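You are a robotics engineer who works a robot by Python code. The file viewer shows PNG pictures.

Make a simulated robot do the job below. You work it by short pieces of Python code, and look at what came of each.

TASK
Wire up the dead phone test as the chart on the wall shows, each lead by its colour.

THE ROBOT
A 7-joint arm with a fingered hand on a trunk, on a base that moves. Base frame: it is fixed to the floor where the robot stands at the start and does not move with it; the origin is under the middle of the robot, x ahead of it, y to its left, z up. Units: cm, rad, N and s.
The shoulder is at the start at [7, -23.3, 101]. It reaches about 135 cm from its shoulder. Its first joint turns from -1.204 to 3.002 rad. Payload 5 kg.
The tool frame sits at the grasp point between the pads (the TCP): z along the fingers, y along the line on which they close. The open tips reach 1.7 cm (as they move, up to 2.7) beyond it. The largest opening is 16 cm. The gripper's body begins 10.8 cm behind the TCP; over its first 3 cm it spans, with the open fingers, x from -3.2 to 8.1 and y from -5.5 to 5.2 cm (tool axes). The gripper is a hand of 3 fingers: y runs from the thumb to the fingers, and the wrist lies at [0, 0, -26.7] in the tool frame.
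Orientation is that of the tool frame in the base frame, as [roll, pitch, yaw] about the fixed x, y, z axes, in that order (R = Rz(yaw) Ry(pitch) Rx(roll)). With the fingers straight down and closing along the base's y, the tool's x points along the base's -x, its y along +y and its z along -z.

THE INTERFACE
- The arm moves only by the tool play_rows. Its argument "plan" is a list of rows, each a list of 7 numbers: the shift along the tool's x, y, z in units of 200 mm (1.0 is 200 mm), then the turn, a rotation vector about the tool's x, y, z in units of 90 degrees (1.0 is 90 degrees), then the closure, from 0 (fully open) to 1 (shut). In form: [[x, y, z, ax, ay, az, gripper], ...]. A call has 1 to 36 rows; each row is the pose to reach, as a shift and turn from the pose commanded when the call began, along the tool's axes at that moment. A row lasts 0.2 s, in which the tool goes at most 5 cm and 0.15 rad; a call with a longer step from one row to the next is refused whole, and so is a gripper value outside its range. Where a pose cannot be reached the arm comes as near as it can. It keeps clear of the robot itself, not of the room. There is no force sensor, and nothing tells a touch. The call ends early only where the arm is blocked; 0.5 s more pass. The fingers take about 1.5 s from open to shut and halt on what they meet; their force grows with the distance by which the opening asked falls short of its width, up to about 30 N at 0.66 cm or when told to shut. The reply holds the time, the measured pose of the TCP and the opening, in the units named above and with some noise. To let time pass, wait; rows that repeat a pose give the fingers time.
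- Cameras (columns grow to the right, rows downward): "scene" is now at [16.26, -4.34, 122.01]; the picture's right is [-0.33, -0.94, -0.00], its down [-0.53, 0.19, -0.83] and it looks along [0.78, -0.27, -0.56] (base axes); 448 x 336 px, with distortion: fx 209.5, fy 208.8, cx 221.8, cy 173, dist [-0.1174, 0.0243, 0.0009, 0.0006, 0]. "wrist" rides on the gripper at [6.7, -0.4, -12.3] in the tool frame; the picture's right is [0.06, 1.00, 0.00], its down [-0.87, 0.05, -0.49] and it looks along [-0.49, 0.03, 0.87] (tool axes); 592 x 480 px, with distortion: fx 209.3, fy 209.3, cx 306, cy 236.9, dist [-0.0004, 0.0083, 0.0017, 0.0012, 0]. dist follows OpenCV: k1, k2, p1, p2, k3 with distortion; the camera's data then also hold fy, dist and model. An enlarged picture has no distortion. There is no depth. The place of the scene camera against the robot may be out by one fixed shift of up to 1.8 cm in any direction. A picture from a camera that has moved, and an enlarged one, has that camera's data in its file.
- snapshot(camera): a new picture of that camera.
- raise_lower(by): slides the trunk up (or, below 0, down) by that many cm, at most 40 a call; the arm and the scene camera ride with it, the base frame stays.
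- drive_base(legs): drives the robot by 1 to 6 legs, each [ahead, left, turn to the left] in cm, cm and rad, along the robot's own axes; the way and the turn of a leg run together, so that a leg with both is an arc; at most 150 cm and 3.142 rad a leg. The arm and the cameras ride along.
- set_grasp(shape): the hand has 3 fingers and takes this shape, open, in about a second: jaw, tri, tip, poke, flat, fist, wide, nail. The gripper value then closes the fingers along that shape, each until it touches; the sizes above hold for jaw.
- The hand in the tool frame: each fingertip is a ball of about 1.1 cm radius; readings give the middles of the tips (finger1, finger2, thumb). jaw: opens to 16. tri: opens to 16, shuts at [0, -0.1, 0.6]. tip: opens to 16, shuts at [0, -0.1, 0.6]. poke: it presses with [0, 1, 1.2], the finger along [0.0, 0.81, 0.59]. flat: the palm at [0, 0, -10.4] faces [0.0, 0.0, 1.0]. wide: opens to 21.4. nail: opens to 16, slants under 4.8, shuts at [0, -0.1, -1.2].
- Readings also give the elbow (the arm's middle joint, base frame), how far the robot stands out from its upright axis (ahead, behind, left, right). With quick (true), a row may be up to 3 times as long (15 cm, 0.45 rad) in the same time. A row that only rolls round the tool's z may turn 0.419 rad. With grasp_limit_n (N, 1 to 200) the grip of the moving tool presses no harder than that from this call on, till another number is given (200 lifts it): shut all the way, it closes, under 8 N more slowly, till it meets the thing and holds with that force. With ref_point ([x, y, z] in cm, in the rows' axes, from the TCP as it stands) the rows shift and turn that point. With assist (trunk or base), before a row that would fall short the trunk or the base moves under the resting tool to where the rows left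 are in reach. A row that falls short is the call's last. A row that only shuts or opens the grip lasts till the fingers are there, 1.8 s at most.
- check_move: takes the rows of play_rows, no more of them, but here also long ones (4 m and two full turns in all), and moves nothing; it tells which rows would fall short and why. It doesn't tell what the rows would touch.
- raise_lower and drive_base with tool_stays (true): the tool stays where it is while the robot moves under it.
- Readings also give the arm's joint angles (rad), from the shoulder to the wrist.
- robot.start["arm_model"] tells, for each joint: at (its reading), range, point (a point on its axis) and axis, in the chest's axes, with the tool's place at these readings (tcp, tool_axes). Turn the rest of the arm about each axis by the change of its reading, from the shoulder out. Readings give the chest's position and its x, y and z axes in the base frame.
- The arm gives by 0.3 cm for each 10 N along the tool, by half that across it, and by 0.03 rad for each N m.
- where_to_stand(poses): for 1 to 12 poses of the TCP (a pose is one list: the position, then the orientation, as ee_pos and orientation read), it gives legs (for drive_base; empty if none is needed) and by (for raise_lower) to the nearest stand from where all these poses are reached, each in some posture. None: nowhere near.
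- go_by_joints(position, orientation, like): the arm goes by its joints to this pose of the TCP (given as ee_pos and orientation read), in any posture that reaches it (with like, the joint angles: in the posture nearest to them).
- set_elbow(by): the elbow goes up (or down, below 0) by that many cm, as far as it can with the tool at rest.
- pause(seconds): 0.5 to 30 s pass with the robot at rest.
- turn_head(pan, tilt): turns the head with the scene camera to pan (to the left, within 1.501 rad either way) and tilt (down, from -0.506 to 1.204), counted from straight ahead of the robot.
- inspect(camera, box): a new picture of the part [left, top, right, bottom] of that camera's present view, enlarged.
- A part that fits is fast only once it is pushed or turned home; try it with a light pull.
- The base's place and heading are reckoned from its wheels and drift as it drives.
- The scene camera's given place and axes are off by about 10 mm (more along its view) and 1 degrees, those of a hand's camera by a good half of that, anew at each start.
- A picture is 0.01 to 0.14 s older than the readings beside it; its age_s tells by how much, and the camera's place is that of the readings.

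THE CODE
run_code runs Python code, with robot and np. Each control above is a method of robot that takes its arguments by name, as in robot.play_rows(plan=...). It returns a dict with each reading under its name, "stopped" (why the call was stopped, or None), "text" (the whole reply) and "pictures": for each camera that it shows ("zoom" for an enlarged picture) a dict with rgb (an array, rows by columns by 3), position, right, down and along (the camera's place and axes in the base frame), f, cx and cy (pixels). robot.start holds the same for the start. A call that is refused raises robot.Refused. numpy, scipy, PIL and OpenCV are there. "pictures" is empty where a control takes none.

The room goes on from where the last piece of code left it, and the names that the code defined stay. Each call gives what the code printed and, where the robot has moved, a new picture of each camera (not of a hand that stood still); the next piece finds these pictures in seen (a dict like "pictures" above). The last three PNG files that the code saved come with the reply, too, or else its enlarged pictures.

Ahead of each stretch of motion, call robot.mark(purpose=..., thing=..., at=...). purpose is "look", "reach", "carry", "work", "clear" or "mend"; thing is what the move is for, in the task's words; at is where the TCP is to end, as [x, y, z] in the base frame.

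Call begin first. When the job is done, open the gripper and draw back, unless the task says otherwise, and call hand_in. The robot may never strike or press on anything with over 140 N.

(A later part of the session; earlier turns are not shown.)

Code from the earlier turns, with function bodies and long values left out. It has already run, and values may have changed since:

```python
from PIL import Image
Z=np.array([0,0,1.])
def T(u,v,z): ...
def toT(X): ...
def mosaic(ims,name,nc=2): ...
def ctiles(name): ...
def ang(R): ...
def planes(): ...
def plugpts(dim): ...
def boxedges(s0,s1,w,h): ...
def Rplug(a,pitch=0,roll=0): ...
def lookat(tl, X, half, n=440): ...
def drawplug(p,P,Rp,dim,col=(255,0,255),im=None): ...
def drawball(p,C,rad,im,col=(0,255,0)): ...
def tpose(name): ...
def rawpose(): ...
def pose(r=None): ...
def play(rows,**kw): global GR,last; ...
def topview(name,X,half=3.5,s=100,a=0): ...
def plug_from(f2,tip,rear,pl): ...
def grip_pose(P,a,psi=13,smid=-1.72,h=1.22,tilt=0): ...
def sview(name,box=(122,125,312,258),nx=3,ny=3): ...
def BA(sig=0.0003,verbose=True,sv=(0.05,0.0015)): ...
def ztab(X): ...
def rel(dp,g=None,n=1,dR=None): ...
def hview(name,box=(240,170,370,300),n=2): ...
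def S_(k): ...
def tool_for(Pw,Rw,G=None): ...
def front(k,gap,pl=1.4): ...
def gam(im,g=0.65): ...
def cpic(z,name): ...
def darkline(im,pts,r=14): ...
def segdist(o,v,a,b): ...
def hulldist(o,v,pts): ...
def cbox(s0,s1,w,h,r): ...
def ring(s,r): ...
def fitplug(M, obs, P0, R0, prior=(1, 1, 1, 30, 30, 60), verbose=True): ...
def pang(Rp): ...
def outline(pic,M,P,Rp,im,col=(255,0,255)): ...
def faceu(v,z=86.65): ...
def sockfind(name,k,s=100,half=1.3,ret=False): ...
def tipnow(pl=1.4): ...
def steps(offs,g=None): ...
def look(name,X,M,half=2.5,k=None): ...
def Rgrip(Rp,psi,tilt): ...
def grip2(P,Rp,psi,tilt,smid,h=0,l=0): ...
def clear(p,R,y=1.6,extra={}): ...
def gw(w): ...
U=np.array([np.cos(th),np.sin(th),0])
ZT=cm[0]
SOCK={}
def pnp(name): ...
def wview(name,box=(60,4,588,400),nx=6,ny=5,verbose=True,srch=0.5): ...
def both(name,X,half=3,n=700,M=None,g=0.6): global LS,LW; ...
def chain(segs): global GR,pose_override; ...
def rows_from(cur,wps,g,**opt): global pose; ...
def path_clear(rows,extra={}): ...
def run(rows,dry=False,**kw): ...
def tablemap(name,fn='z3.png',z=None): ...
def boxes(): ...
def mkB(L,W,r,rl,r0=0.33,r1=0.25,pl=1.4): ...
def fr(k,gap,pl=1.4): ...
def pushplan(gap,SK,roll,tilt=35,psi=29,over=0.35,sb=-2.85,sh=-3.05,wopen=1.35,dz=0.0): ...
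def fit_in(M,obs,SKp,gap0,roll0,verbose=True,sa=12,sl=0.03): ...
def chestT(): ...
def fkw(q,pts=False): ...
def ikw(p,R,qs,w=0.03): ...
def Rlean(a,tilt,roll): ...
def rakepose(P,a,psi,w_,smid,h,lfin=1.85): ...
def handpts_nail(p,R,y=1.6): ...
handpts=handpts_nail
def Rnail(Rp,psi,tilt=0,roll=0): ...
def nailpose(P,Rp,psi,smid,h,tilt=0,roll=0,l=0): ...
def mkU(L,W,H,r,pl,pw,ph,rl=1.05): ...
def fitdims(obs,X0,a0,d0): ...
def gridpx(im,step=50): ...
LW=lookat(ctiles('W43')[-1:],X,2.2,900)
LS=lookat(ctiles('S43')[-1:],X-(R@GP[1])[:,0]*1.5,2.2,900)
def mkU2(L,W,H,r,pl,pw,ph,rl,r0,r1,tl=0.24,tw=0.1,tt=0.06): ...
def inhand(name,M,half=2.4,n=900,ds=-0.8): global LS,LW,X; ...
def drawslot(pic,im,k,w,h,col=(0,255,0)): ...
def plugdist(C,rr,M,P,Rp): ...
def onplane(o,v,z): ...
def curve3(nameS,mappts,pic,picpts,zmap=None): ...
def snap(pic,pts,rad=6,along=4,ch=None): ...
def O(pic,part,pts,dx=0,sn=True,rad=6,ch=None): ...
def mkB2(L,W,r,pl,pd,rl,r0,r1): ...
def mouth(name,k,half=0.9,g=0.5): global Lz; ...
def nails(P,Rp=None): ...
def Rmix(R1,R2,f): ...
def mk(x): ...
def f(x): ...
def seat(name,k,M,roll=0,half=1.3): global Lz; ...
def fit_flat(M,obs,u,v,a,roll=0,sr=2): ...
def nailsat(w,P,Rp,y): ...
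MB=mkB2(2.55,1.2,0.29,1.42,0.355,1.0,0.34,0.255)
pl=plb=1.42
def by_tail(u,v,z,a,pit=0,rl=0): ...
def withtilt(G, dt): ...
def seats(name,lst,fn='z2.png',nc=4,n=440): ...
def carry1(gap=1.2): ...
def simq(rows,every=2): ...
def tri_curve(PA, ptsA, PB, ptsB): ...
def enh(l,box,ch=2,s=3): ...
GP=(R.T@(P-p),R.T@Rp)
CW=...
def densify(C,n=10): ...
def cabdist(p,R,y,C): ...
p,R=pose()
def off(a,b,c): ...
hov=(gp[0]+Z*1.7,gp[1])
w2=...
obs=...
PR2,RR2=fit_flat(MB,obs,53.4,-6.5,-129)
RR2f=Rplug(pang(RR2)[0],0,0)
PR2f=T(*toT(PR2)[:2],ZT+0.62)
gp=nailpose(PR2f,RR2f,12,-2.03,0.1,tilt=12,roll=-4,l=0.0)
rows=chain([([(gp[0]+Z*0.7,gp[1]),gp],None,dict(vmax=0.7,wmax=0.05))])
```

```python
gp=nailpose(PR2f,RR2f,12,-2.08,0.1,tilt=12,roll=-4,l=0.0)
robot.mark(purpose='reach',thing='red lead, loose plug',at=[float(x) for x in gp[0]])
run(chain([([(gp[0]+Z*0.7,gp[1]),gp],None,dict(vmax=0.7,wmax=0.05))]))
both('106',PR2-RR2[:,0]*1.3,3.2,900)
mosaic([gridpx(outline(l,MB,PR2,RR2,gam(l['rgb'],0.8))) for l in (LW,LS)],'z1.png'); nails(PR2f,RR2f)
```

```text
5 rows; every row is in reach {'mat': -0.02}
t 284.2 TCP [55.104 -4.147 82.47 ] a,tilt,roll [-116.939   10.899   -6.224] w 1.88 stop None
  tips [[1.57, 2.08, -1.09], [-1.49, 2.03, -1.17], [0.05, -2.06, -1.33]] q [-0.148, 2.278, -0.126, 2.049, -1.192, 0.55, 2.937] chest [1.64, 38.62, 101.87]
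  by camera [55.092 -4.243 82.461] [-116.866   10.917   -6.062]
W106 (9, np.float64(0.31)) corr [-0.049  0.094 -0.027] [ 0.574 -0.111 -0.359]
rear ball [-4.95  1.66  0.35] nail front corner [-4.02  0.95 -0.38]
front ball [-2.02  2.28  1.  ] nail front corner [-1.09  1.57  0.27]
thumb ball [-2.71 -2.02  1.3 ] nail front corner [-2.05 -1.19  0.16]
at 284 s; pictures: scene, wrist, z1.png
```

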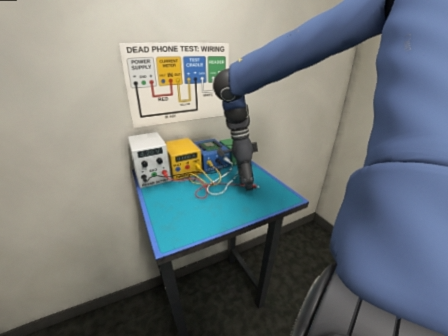

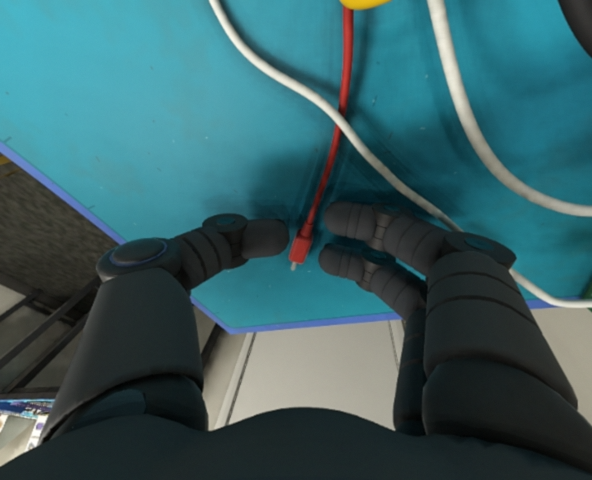

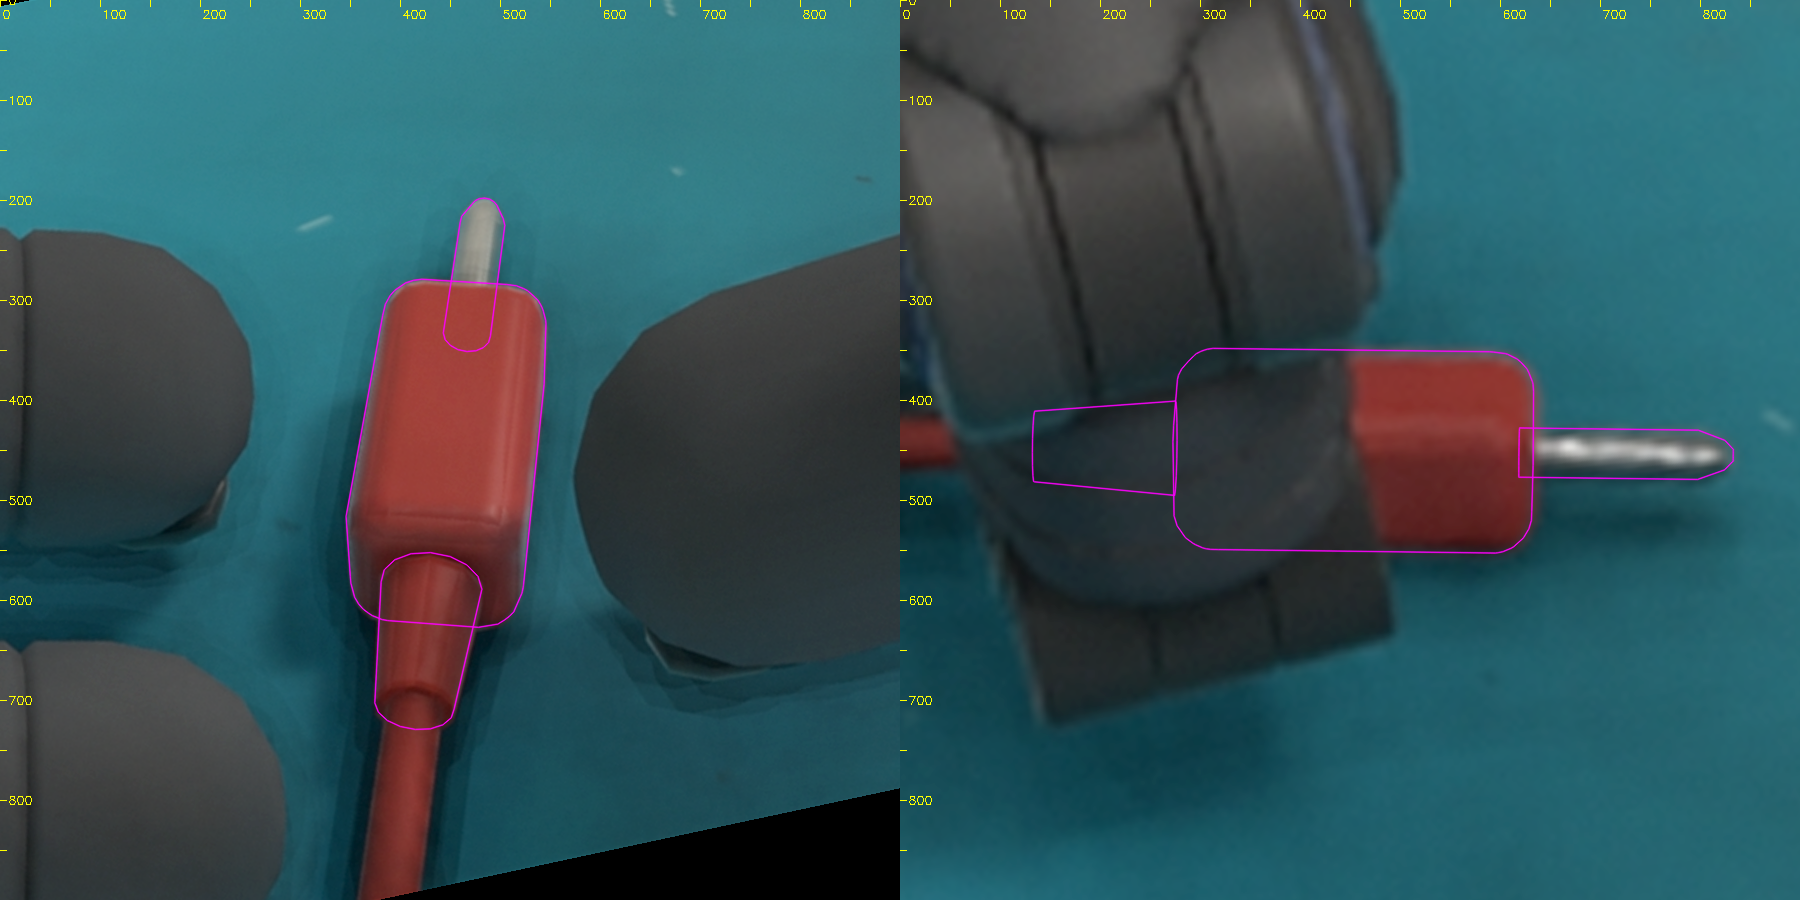

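```python
dv=RR2f[:,0]*0.17+Z*0.03
rows=steps([dv])+steps([dv],1.0)
play(rows,grasp_limit_n=6)
robot.mark(purpose='carry',thing='red lead to meter IN',at=[float(x) for x in SOCK['IN']-U*4.8])
play(steps([Z*0.2,Z*0.6,Z*1.3,Z*2.2]),grasp_limit_n=18)
inhand('107',MB,half=2.6,ds=-0.6)
```

```text
t 285.7 TCP [54.93  -4.196 82.53 ] a,tilt,roll [-116.939   10.899   -6.224] w 0.22 stop None
  tips [[1.49, 0.59, -1.06], [-1.51, 1.31, -1.19], [-0.1, -1.53, -1.19]] q [-0.143, 2.278, -0.131, 2.051, -1.194, 0.55, 2.936] chest [1.64, 38.62, 101.87]
  by camera [54.862 -4.312 82.601] [-116.857   10.793   -6.031]
t 287.1 TCP [55.015 -4.355 84.78 ] a,tilt,roll [-116.838   10.89    -5.999] w 0.02 stop None
  tips [[1.52, 0.77, -1.06], [-1.54, 1.28, -1.12], [0.01, -1.38, -1.29]] q [-0.12, 2.297, -0.127, 2.042, -1.213, 0.583, 2.918] chest [1.63, 38.63, 101.87]
  by camera [54.93  -4.427 84.694] [-116.83    10.804   -6.118]
W107 (9, np.float64(0.28)) corr [ 0.013  0.022 -0.077] [-0.934  0.084  0.589]
at 288 s; pictures: scene, wrist, z1.png
```

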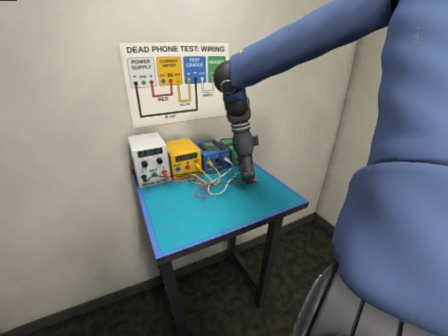

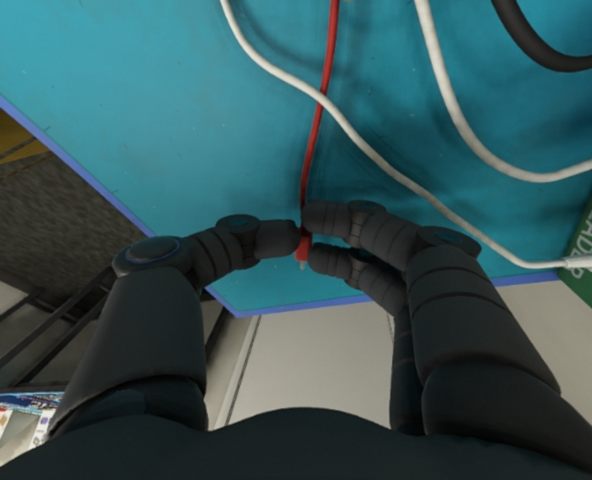

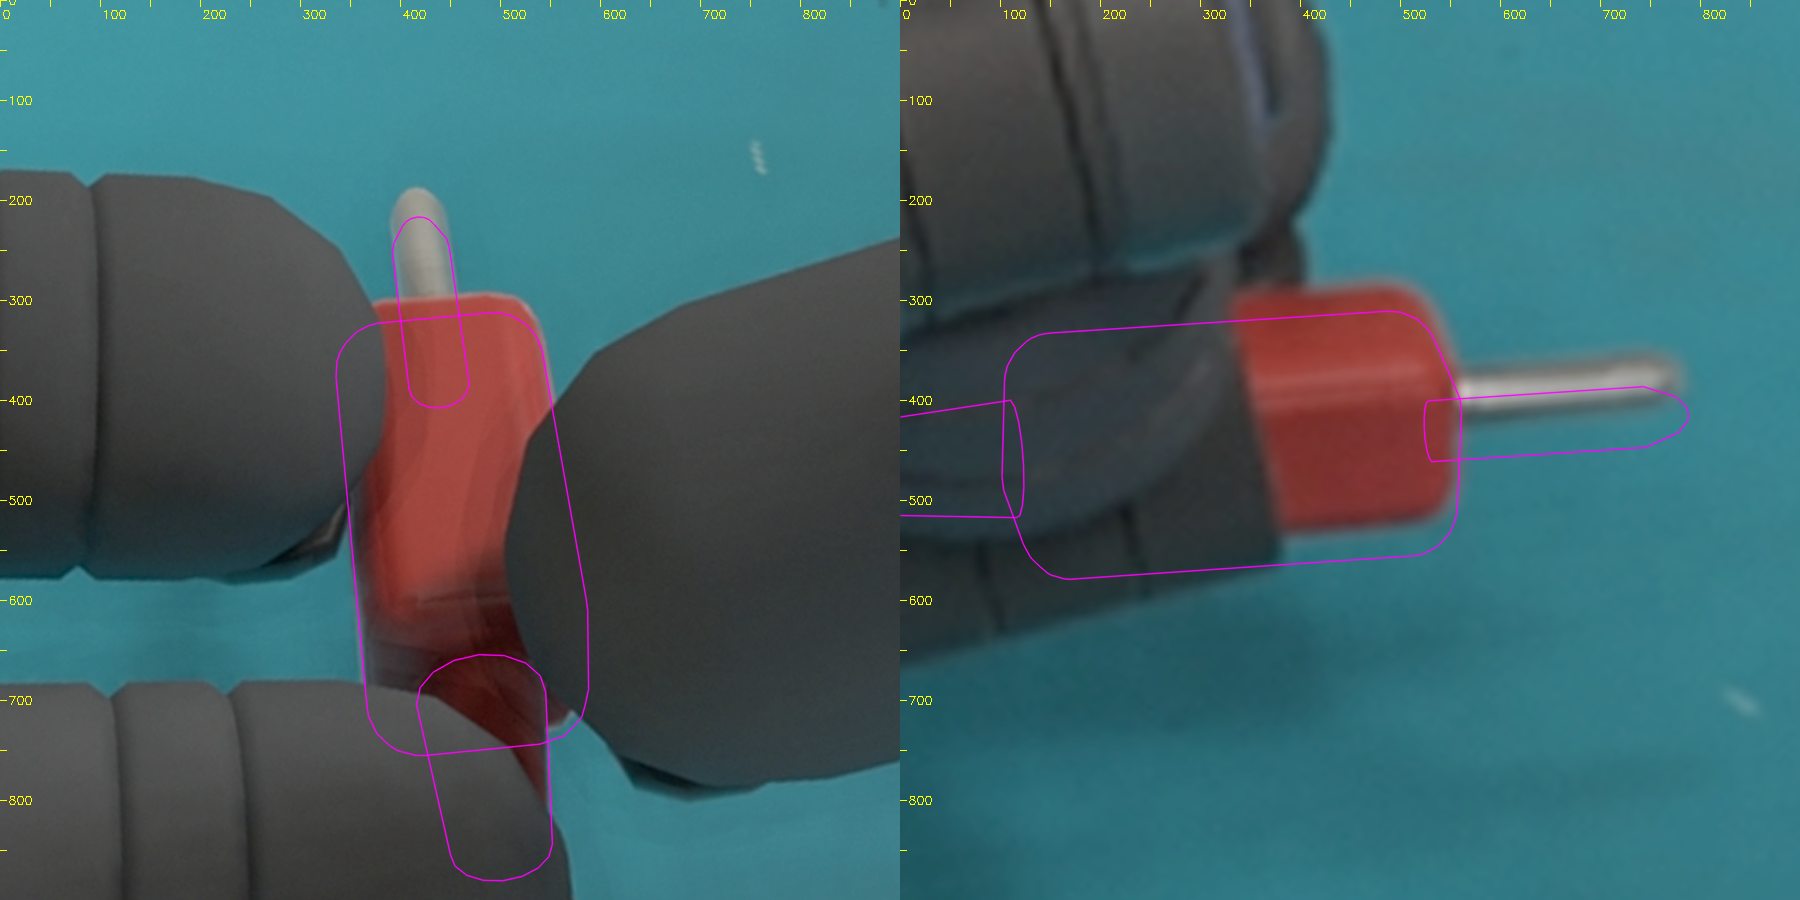

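```python
p,R=pose()
obs=[O(LW,'body',[(385,299),(440,295),(490,292),(525,298),(542,330),(553,395),(349,510),(356,600),(363,670),(560,724)],ch=1),
     O(LW,'pin',[(390,220),(396,285),(417,187),(444,217),(452,280)],sn=False),
     O(LS,'body',[(1320,284),(1385,277),(1420,290),(1445,340),(1455,460),(1445,505),(1400,525),(1300,535)],900,ch=0),
     O(LS,'pin',[(1688,378),(1640,353),(1500,363),(1640,412),(1500,421)],900,sn=False)]
P,Rp=fitplug(MB,obs,p+R@GP[0],R@GP[1],prior=(0.5,0.5,0.5,10,10,10))
mosaic([gridpx(outline(l,MB,P,Rp,gam(l['rgb'],0.7))) for l in (LW,LS)],'z1.png'); nails(P,Rp)
GP=(R.T@(P-p),R.T@Rp); print(GP)
for rl in (-4,-8,-12,-16,-20):
    sp=tool_for(SOCK['IN'],Rplug(0,0,rl)); print(rl,ang(sp[1]),clear(*sp),'OUT',[round(plugdist(*handpts(*sp,y),MB,SOCK['OUT'],Rplug(0,0,-3)),2) for y in (1.4,1.9)],'PS+',round(plugdist(*handpts(*sp,1.9),MB,SOCK['PS+'],Rplug(0,0,-12)),2))
```

```text
res [ 0.01 -0.02 -0.01 -0.   -0.   -0.   -0.04 -0.03  0.02 -0.   -0.   -0.    0.03 -0.   -0.02 -0.03 -0.02 -0.   -0.   -0.01 -0.01 -0.04 -0.03  0.04 -0.01 -0.01
  0.01 -0.01]
front [53.738 -6.805 84.804] tip [53.121 -8.083 84.775] a,pitch,roll [-115.776   -1.16    -2.516] sig [0.009 0.01  0.01 ] [0.379 0.556 2.265]
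rear ball [-4.37  0.9   0.6 ] nail front corner [-3.6   0.04 -0.15]
front ball [-1.38  1.39  1.26] nail front corner [-0.61  0.53  0.5 ]
thumb ball [-2.98 -1.24  1.27] nail front corner [-2.13 -0.52  0.17]
(array([-2.638, -0.001,  0.482]), array([[-0.979,  0.008, -0.206],
       [ 0.021,  0.998, -0.062],
       [ 0.205, -0.065, -0.977]]))
-4 [-1.208 12.103 -7.541] {'PS': 0.66, 'meter': 0.23, 'cradle': 2.59, 'knob1': 0.43, 'mat': 3.99} OUT [0.37, 0.31] PS+ 1.98
-8 [ -1.222  12.329 -11.54 ] {'PS': 0.61, 'meter': 0.23, 'cradle': 2.77, 'knob1': 0.2, 'mat': 3.68} OUT [0.57, 0.51] PS+ 1.51
-12 [ -1.243  12.623 -15.539] {'PS': 0.58, 'meter': 0.23, 'cradle': 2.97, 'knob1': 0.2, 'mat': 3.37} OUT [0.78, 0.72] PS+ 1.06
-16 [ -1.271  12.992 -19.538] {'PS': 0.57, 'meter': 0.23, 'knob1': 0.09, 'mat': 3.05} OUT [0.98, 0.92] PS+ 0.53
-20 [ -1.306  13.447 -23.537] {'PS': 0.57, 'meter': 0.23, 'knob1': 0.13, 'mat': 2.74} OUT [1.19, 1.12] PS+ 0.02
at 288 s; pictures: z1.png
```

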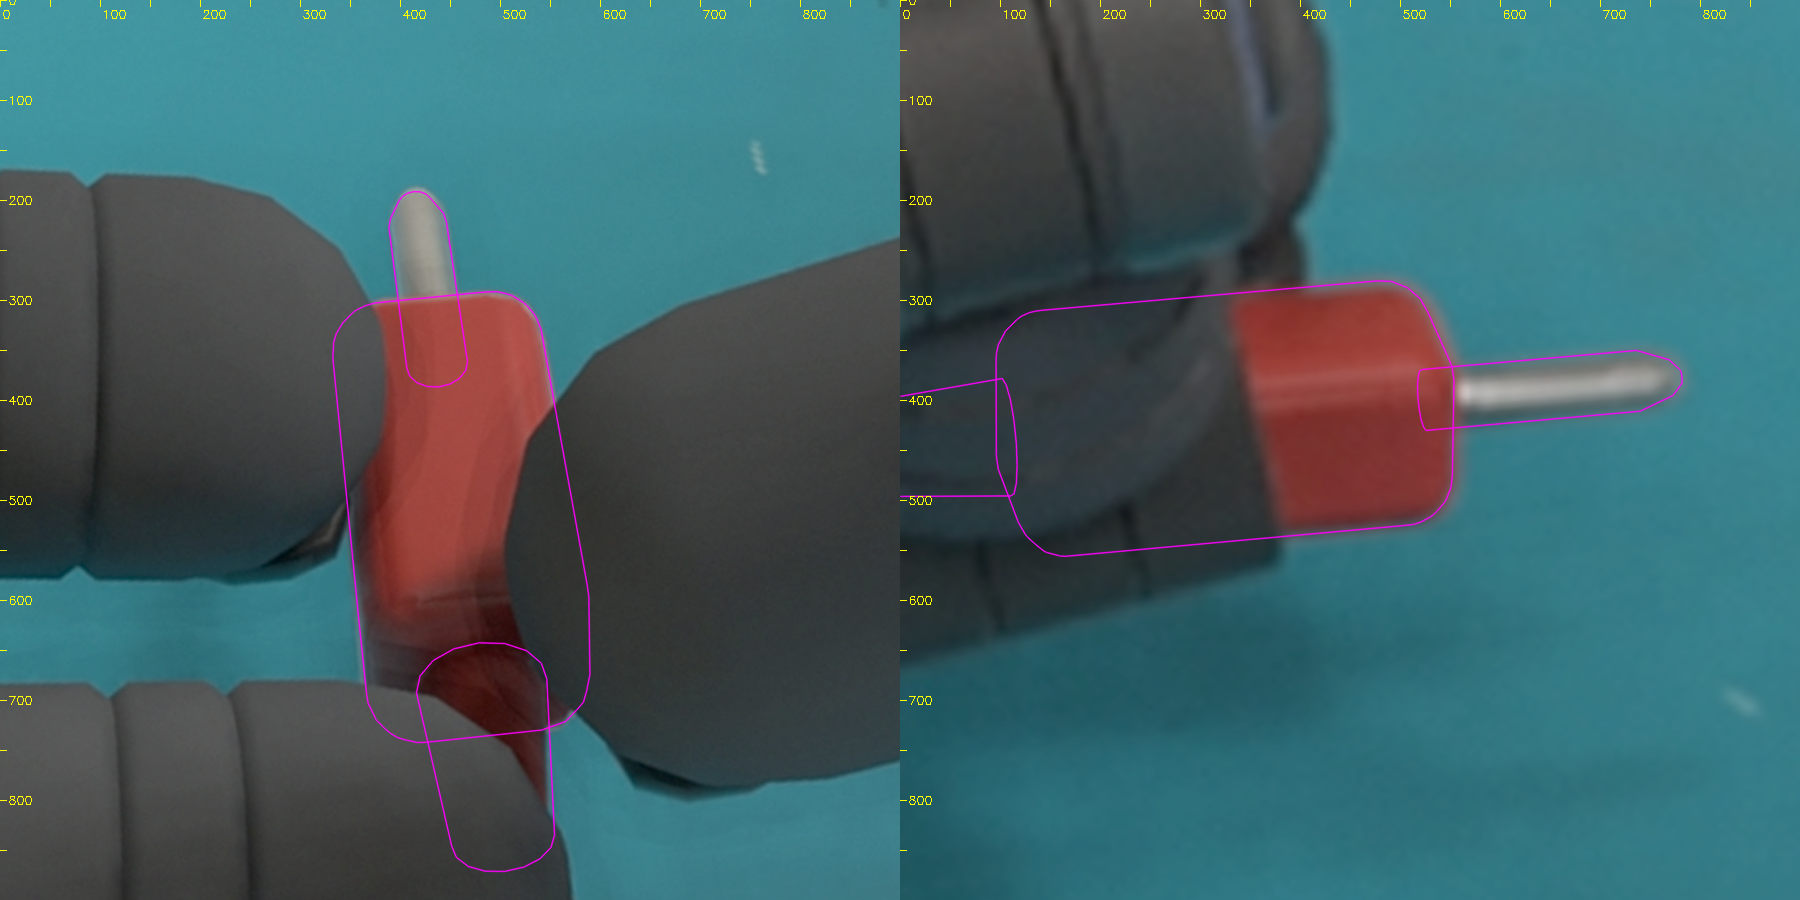

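```python
rl=-5
wa=[by_tail(55.8,-3.7,86.9,-103,-1,-3),by_tail(57.5,-3.0,88.6,-68,-1,-3),by_tail(59.6,-0.5,89.4,-30,0,-4),by_tail(61.4,4,89.6,-4,0,-4),by_tail(62.6,7.5,89.5,2,0,rl)]
wb=[by_tail(63.6,10.8,89.1,2,1,rl),by_tail(64.8,12.5,88.1,0,1,rl),tool_for(fr('IN',0.95,pl)+Z*0.6,Rplug(0,1.5,rl)),tool_for(fr('IN',0.65,pl)+Z*0.2,Rplug(0,1.5,rl))]
for a in wa+wb: print(toT(a[0]),ang(a[1]),clear(*a),[round(plugdist(*handpts(*a,1.5),MB,SOCK[k],Rplug(0,0,0)),2) for k in ('C+','OUT','PS+')],cabdist(*a,1.5,CW))
rows=chain([(wa,None,dict(vmax=2.0,wmax=0.12))])
simq(rows,3); run(rows,dry=True)
```

```text
[55.652 -4.557 86.81 ] [-104.091   11.044   -6.561] {'mat': 4.34} [8.74, 12.93, 21.08] 2.55
[57.87  -3.787 88.51 ] [-69.091  11.044  -6.561] {'mat': 6.04} [6.66, 9.4, 20.14] 4.03
[60.377 -0.894 89.324] [-31.208  12.103  -7.541] {'mat': 6.78} [5.44, 7.38, 15.99] 5.48
[62.271  3.987 89.524] [-5.208 12.103 -7.541] {'mat': 6.98} [5.6, 5.29, 12.05] 6.81
[63.468  7.576 89.423] [ 0.789 12.153 -8.541] {'mat': 6.81} [6.04, 4.56, 9.15] 8.14
[64.469 10.876 89.038] [ 0.639 13.174 -8.519] {'mat': 6.39} [5.83, 4.57, 6.3] 9.42
[65.671 12.546 88.038] [-1.361 13.174 -8.519] {'knob1': 2.99, 'mat': 5.39} [5.49, 3.53, 3.97] 10.08
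[66.441 12.749 87.06 ] [-1.436 13.684 -8.506] {'meter': 2.64, 'knob1': 2.24, 'mat': 4.4} [4.8, 2.41, 2.92] 10.03
[66.741 12.749 86.66 ] [-1.436 13.684 -8.506] {'PS': 2.74, 'meter': 2.34, 'knob1': 1.97, 'mat': 4.0} [4.5, 1.95, 2.56] 10.01
0 [55.1 -4.5 85.2] [-115.   11.   -6.] [-0.13  2.31 -0.13  2.03 -1.2   0.59  2.87]
3 [56.1 -4.4 87.4] [-96.  11.  -7.] [-0.13  2.35 -0.11  2.03 -1.21  0.57  2.57]
6 [57.3 -4.  88.3] [-77.  11.  -7.] [-0.12  2.36 -0.09  2.05 -1.21  0.51  2.26]
9 [58.6 -3.3 88.8] [-58.  11.  -7.] [-0.11  2.35 -0.07  2.07 -1.2   0.44  1.97]
12 [59.9 -1.7 89.2] [-38.  12.  -7.] [-0.1   2.34 -0.03  2.1  -1.19  0.38  1.68]
15 [61.2  1.  89.5] [-19.  12.  -8.] [-0.1   2.31  0.02  2.12 -1.16  0.33  1.4 ]
18 [62.7  5.3 89.5] [-3. 12. -8.] [-0.15  2.29  0.11  2.13 -1.15  0.3   1.18]
20 [63.5  7.6 89.4] [ 1. 12. -9.] [-0.19  2.3   0.17  2.12 -1.15  0.3   1.16]
21 rows; every row is in reach {'mat': 2.8}
at 288 s; pictures: scene, wrist
```

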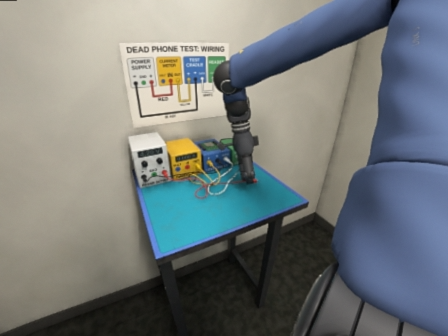

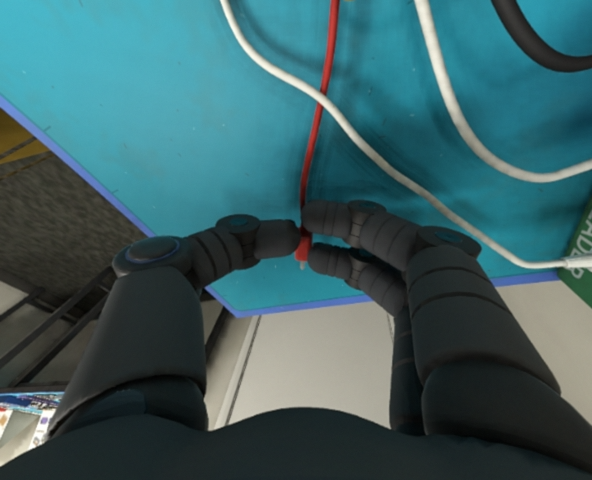

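```python
robot.mark(purpose='carry',thing='red lead to meter IN',at=[float(x) for x in wb[-1][0]])
run(rows)
inhand('108',MB,half=2.6,ds=-0.4); tablemap('S108')
Image.fromarray(gam(lookat(ctiles('S108')[:-1],T(63,10,85),15,1000)['rgb'],0.7)).save('z2.png')
```

```text
21 rows; every row is in reach {'mat': 2.8}
t 292.2 TCP [63.481  7.622 89.37 ] a,tilt,roll [ 0.698 11.662 -8.625] w 0.01 stop None
  tips [[1.52, 0.64, -1.15], [-1.48, 1.27, -0.97], [0.01, -1.38, -1.29]] q [-0.182, 2.346, 0.127, 2.133, -1.093, 0.318, 1.175] chest [1.69, 38.76, 101.98]
  by camera [63.509  7.634 89.307] [ 0.665 11.533 -8.508]
W108 (32, np.float64(0.25)) corr [-0.07  -0.001 -0.022] [ 1.143  0.318 -0.042]
at 296 s; pictures: scene, wrist, z1.png, z3.png, z2.png
```

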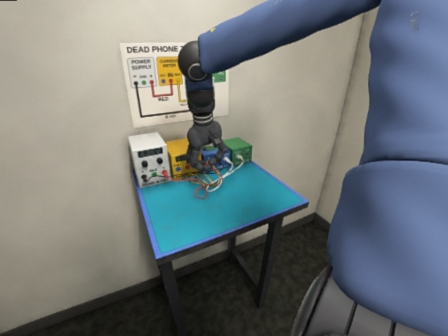

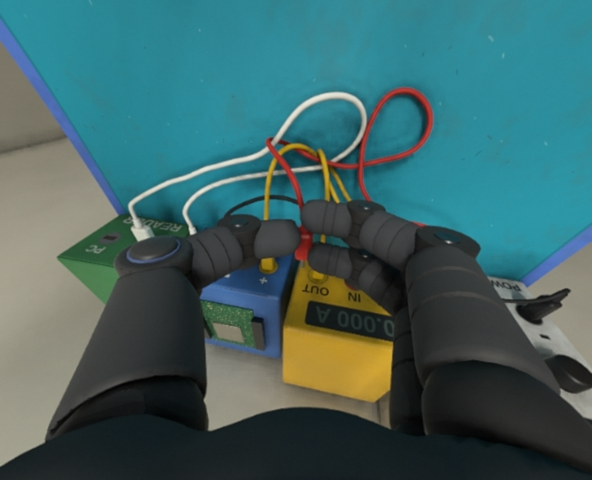

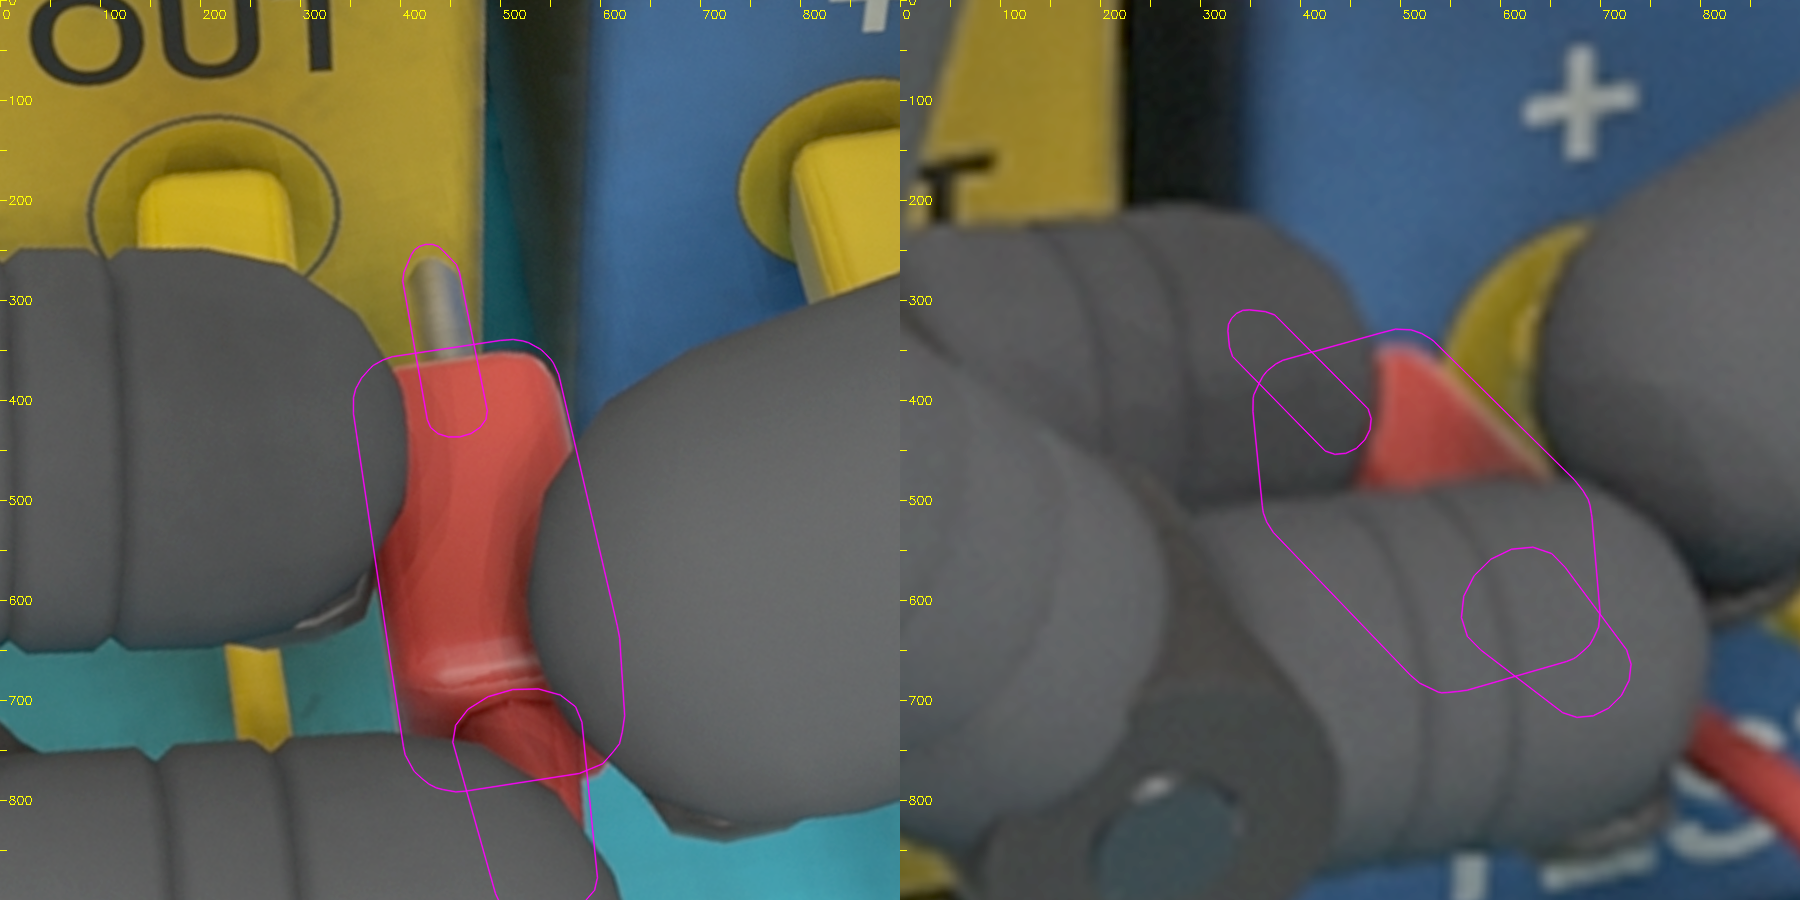

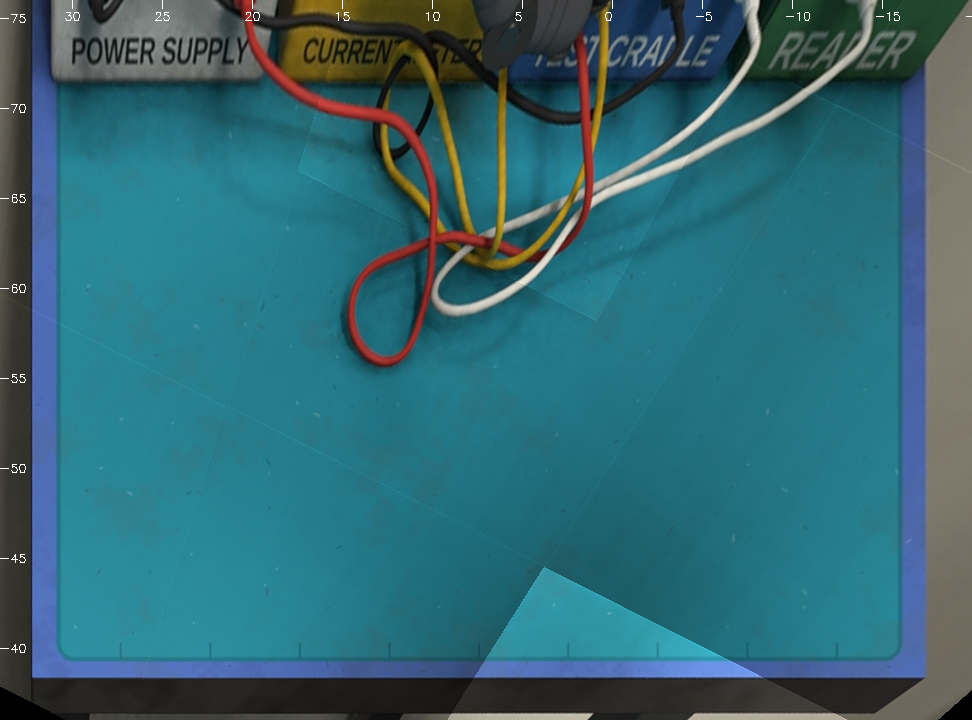

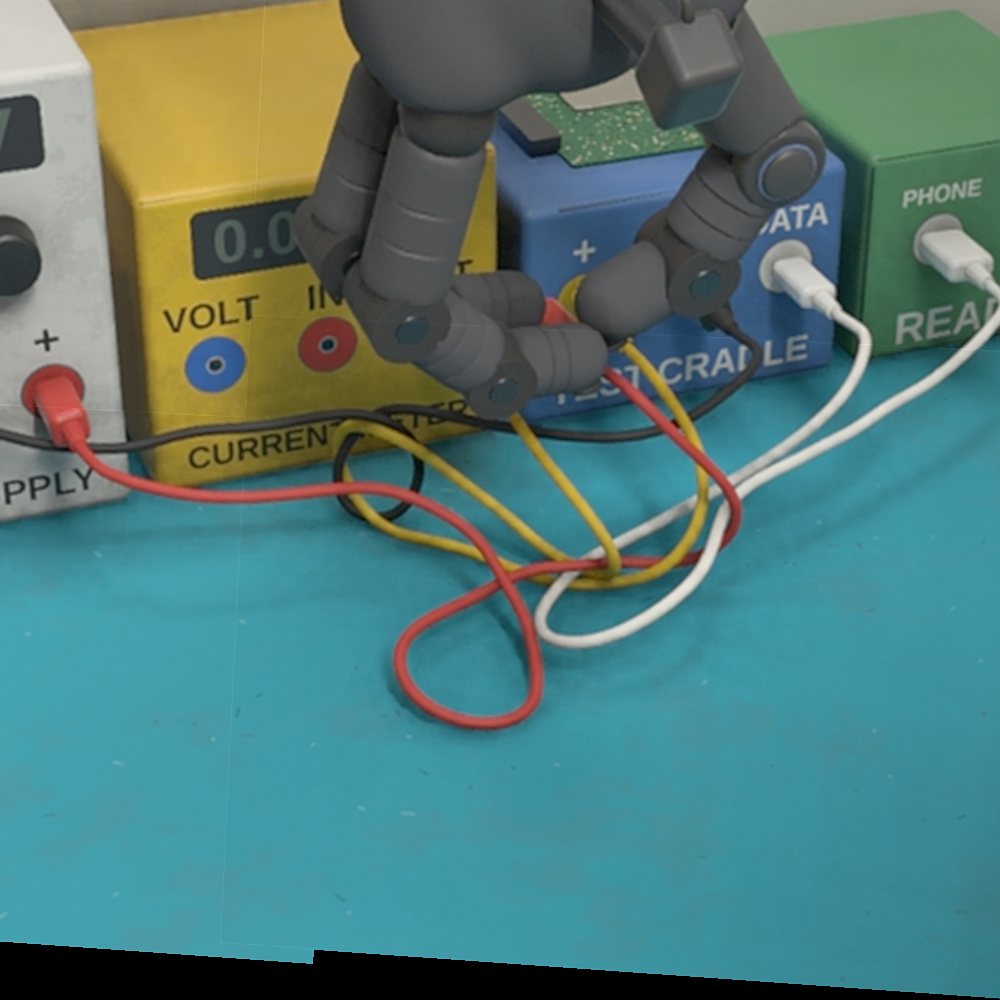

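```python
run(chain([(wb,None,dict(vmax=1.2,wmax=0.06))]))
inhand('109',MB,half=2.6,ds=0.2); mouth('109','IN',half=1.0)
Image.fromarray(gam(lookat(ctiles('S109')[:-1],T(63,10,85),15,1000)['rgb'],0.7)).save('z3.png')
```

```text
9 rows; every row is in reach {'mat': 4.04, 'knob1': 2.05, 'meter': 2.34, 'PS': 2.79}
t 297.8 TCP [66.7   12.888 86.79 ] a,tilt,roll [-1.441 14.117 -8.544] w 0.01 stop None
  tips [[1.52, 0.64, -1.15], [-1.48, 1.27, -0.97], [0.02, -1.38, -1.17]] q [-0.347, 2.36, 0.269, 2.101, -1.093, 0.246, 1.29] chest [1.74, 38.77, 101.99]
  by camera [66.702 12.801 86.707] [-1.316 13.94  -8.514]
W109 (23, np.float64(0.23)) corr [ 0.002  0.083 -0.021] [ 1.053 -0.499 -0.231]
at 299 s; pictures: scene, wrist, z1.png, z2.png, z3.png
```

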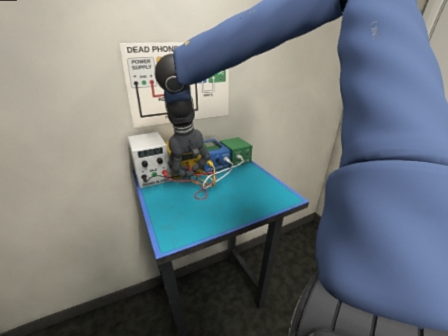

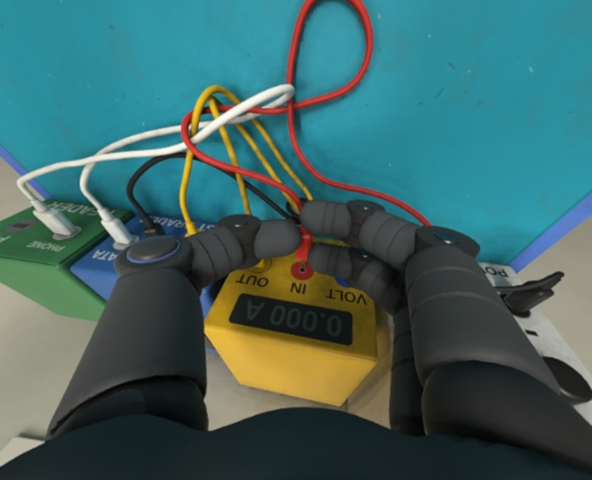

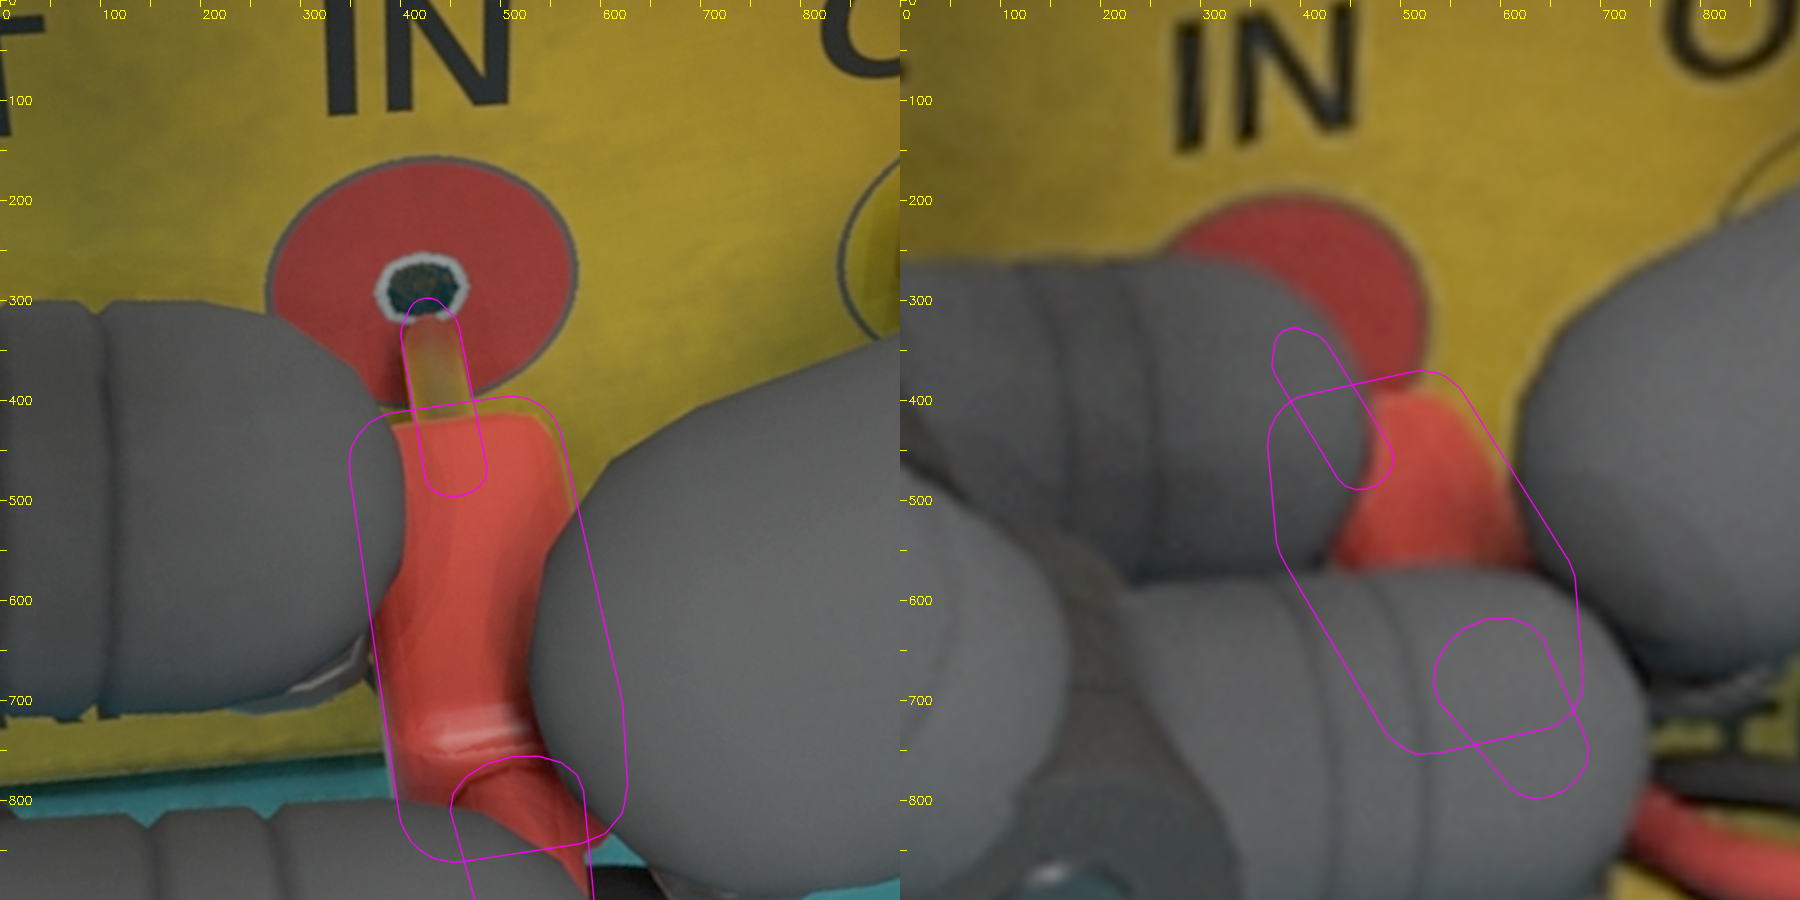

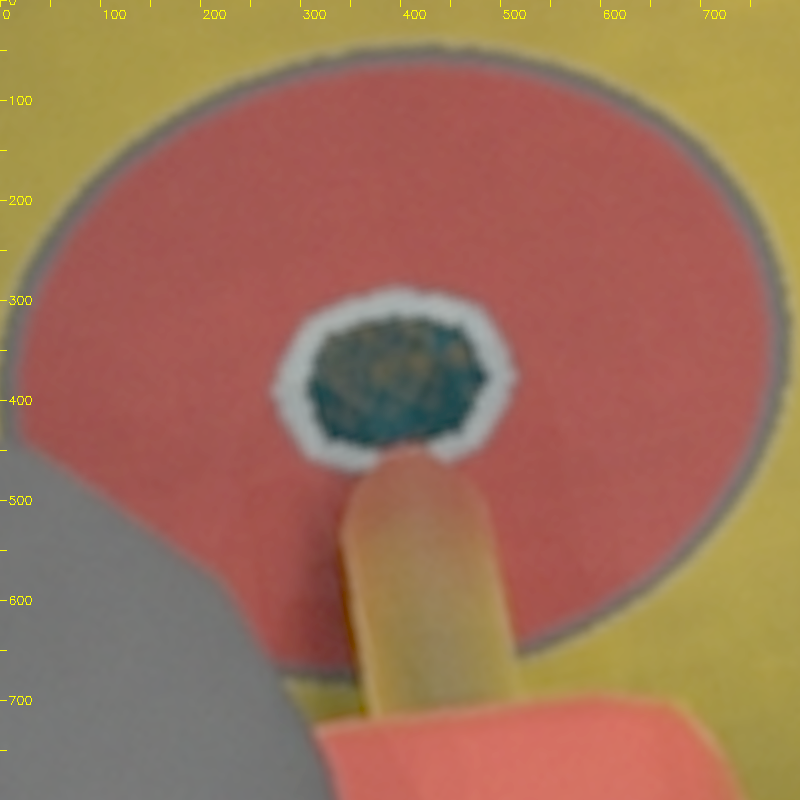

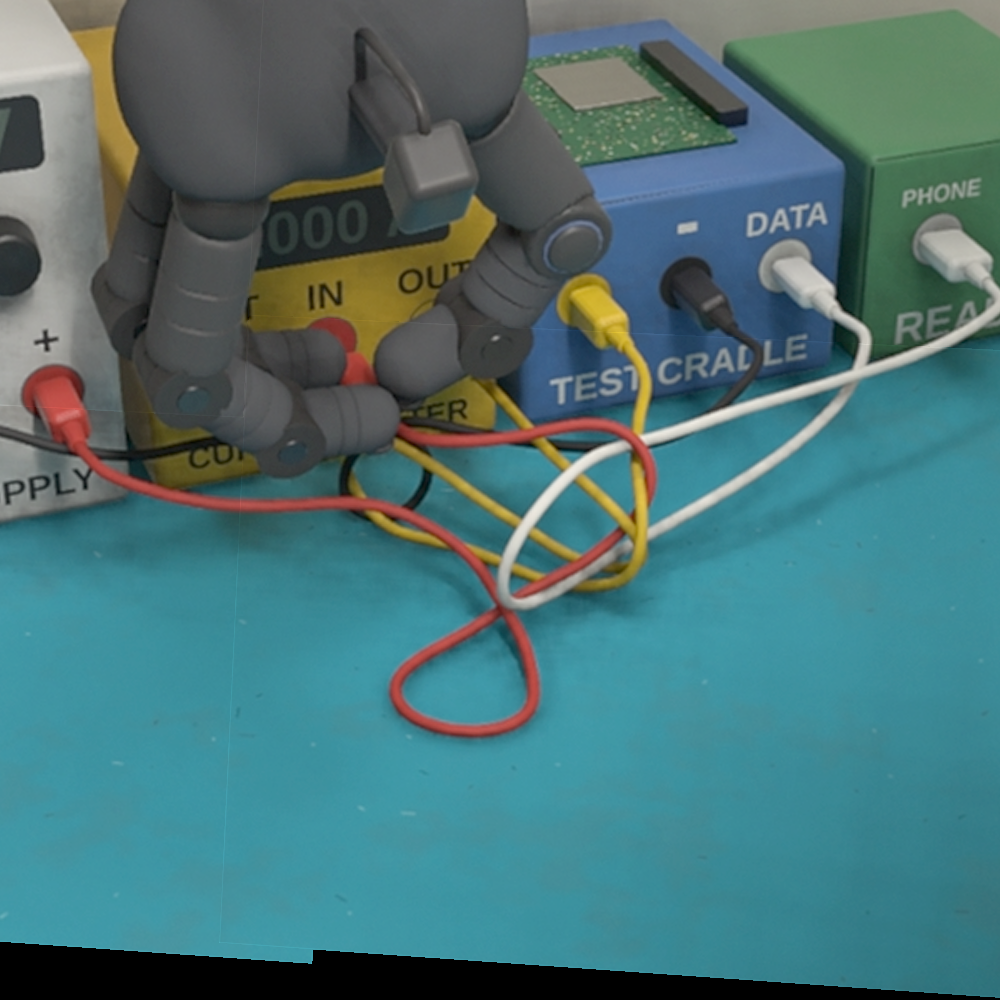

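```python
p,R=pose()
obs=[O(LW,'body',[(400,425),(450,420),(505,413),(538,419),(558,448),(573,508),(373,625),(383,710),(392,790)],ch=1),
     O(LW,'pin',[(404,350),(412,405),(472,400),(462,345),(430,316)],sn=False),
     O(LS,'body',[(1395,390),(1425,390),(1455,407),(1495,470),(1528,535)],900,ch=1)]
P,Rp=fitplug(MB,obs,p+R@GP[0],R@GP[1],prior=(0.08,0.3,0.3,4,6,4))
mosaic([gridpx(outline(l,MB,P,Rp,gam(l['rgb'],0.7))) for l in (LW,LS)],'z1.png'); nails(P,Rp); print(toT(p+R@GP[0]),toT(SOCK['IN']))
G2=(R.T@(P-p),R.T@Rp)
sp=tool_for(SOCK['IN'],Rplug(0,0.3,pang(Rp)[2]),G2); print(ang(sp[1]),clear(*sp,1.4),clear(*sp,1.9),'OUT',[round(plugdist(*handpts(*sp,y),MB,SOCK['OUT'],Rplug(0,0,-3)),2) for y in (1.4,1.9)])
```

```text
res [ 0.02 -0.   -0.01 -0.01 -0.02  0.02 -0.   -0.02 -0.   -0.    0.    0.    0.01 -0.01  0.04 -0.01 -0.   -0.   -0.02]
front [69.534 12.733 86.702] tip [70.954 12.73  86.738] a,pitch,roll [-0.124  1.421 -4.702] sig [0.038 0.023 0.032] [0.329 0.89  2.033]
rear ball [-4.52  0.77  0.9 ] nail front corner [-3.74 -0.1   0.15]
front ball [-1.53  1.38  1.31] nail front corner [-0.76  0.51  0.57]
thumb ball [-3.09 -1.25  1.37] nail front corner [-2.24 -0.54  0.27]
[69.41  12.757 86.926] [71.488 12.703 86.607]
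[-1.037 12.747 -8.56 ] {'PS': 0.85, 'meter': 0.39, 'cradle': 2.85, 'knob1': 0.53, 'mat': 4.12} {'PS': 0.76, 'meter': 0.38, 'cradle': 2.67, 'knob1': 0.32, 'mat': 4.05} OUT [0.64, 0.58]
at 299 s; pictures: z1.png
```

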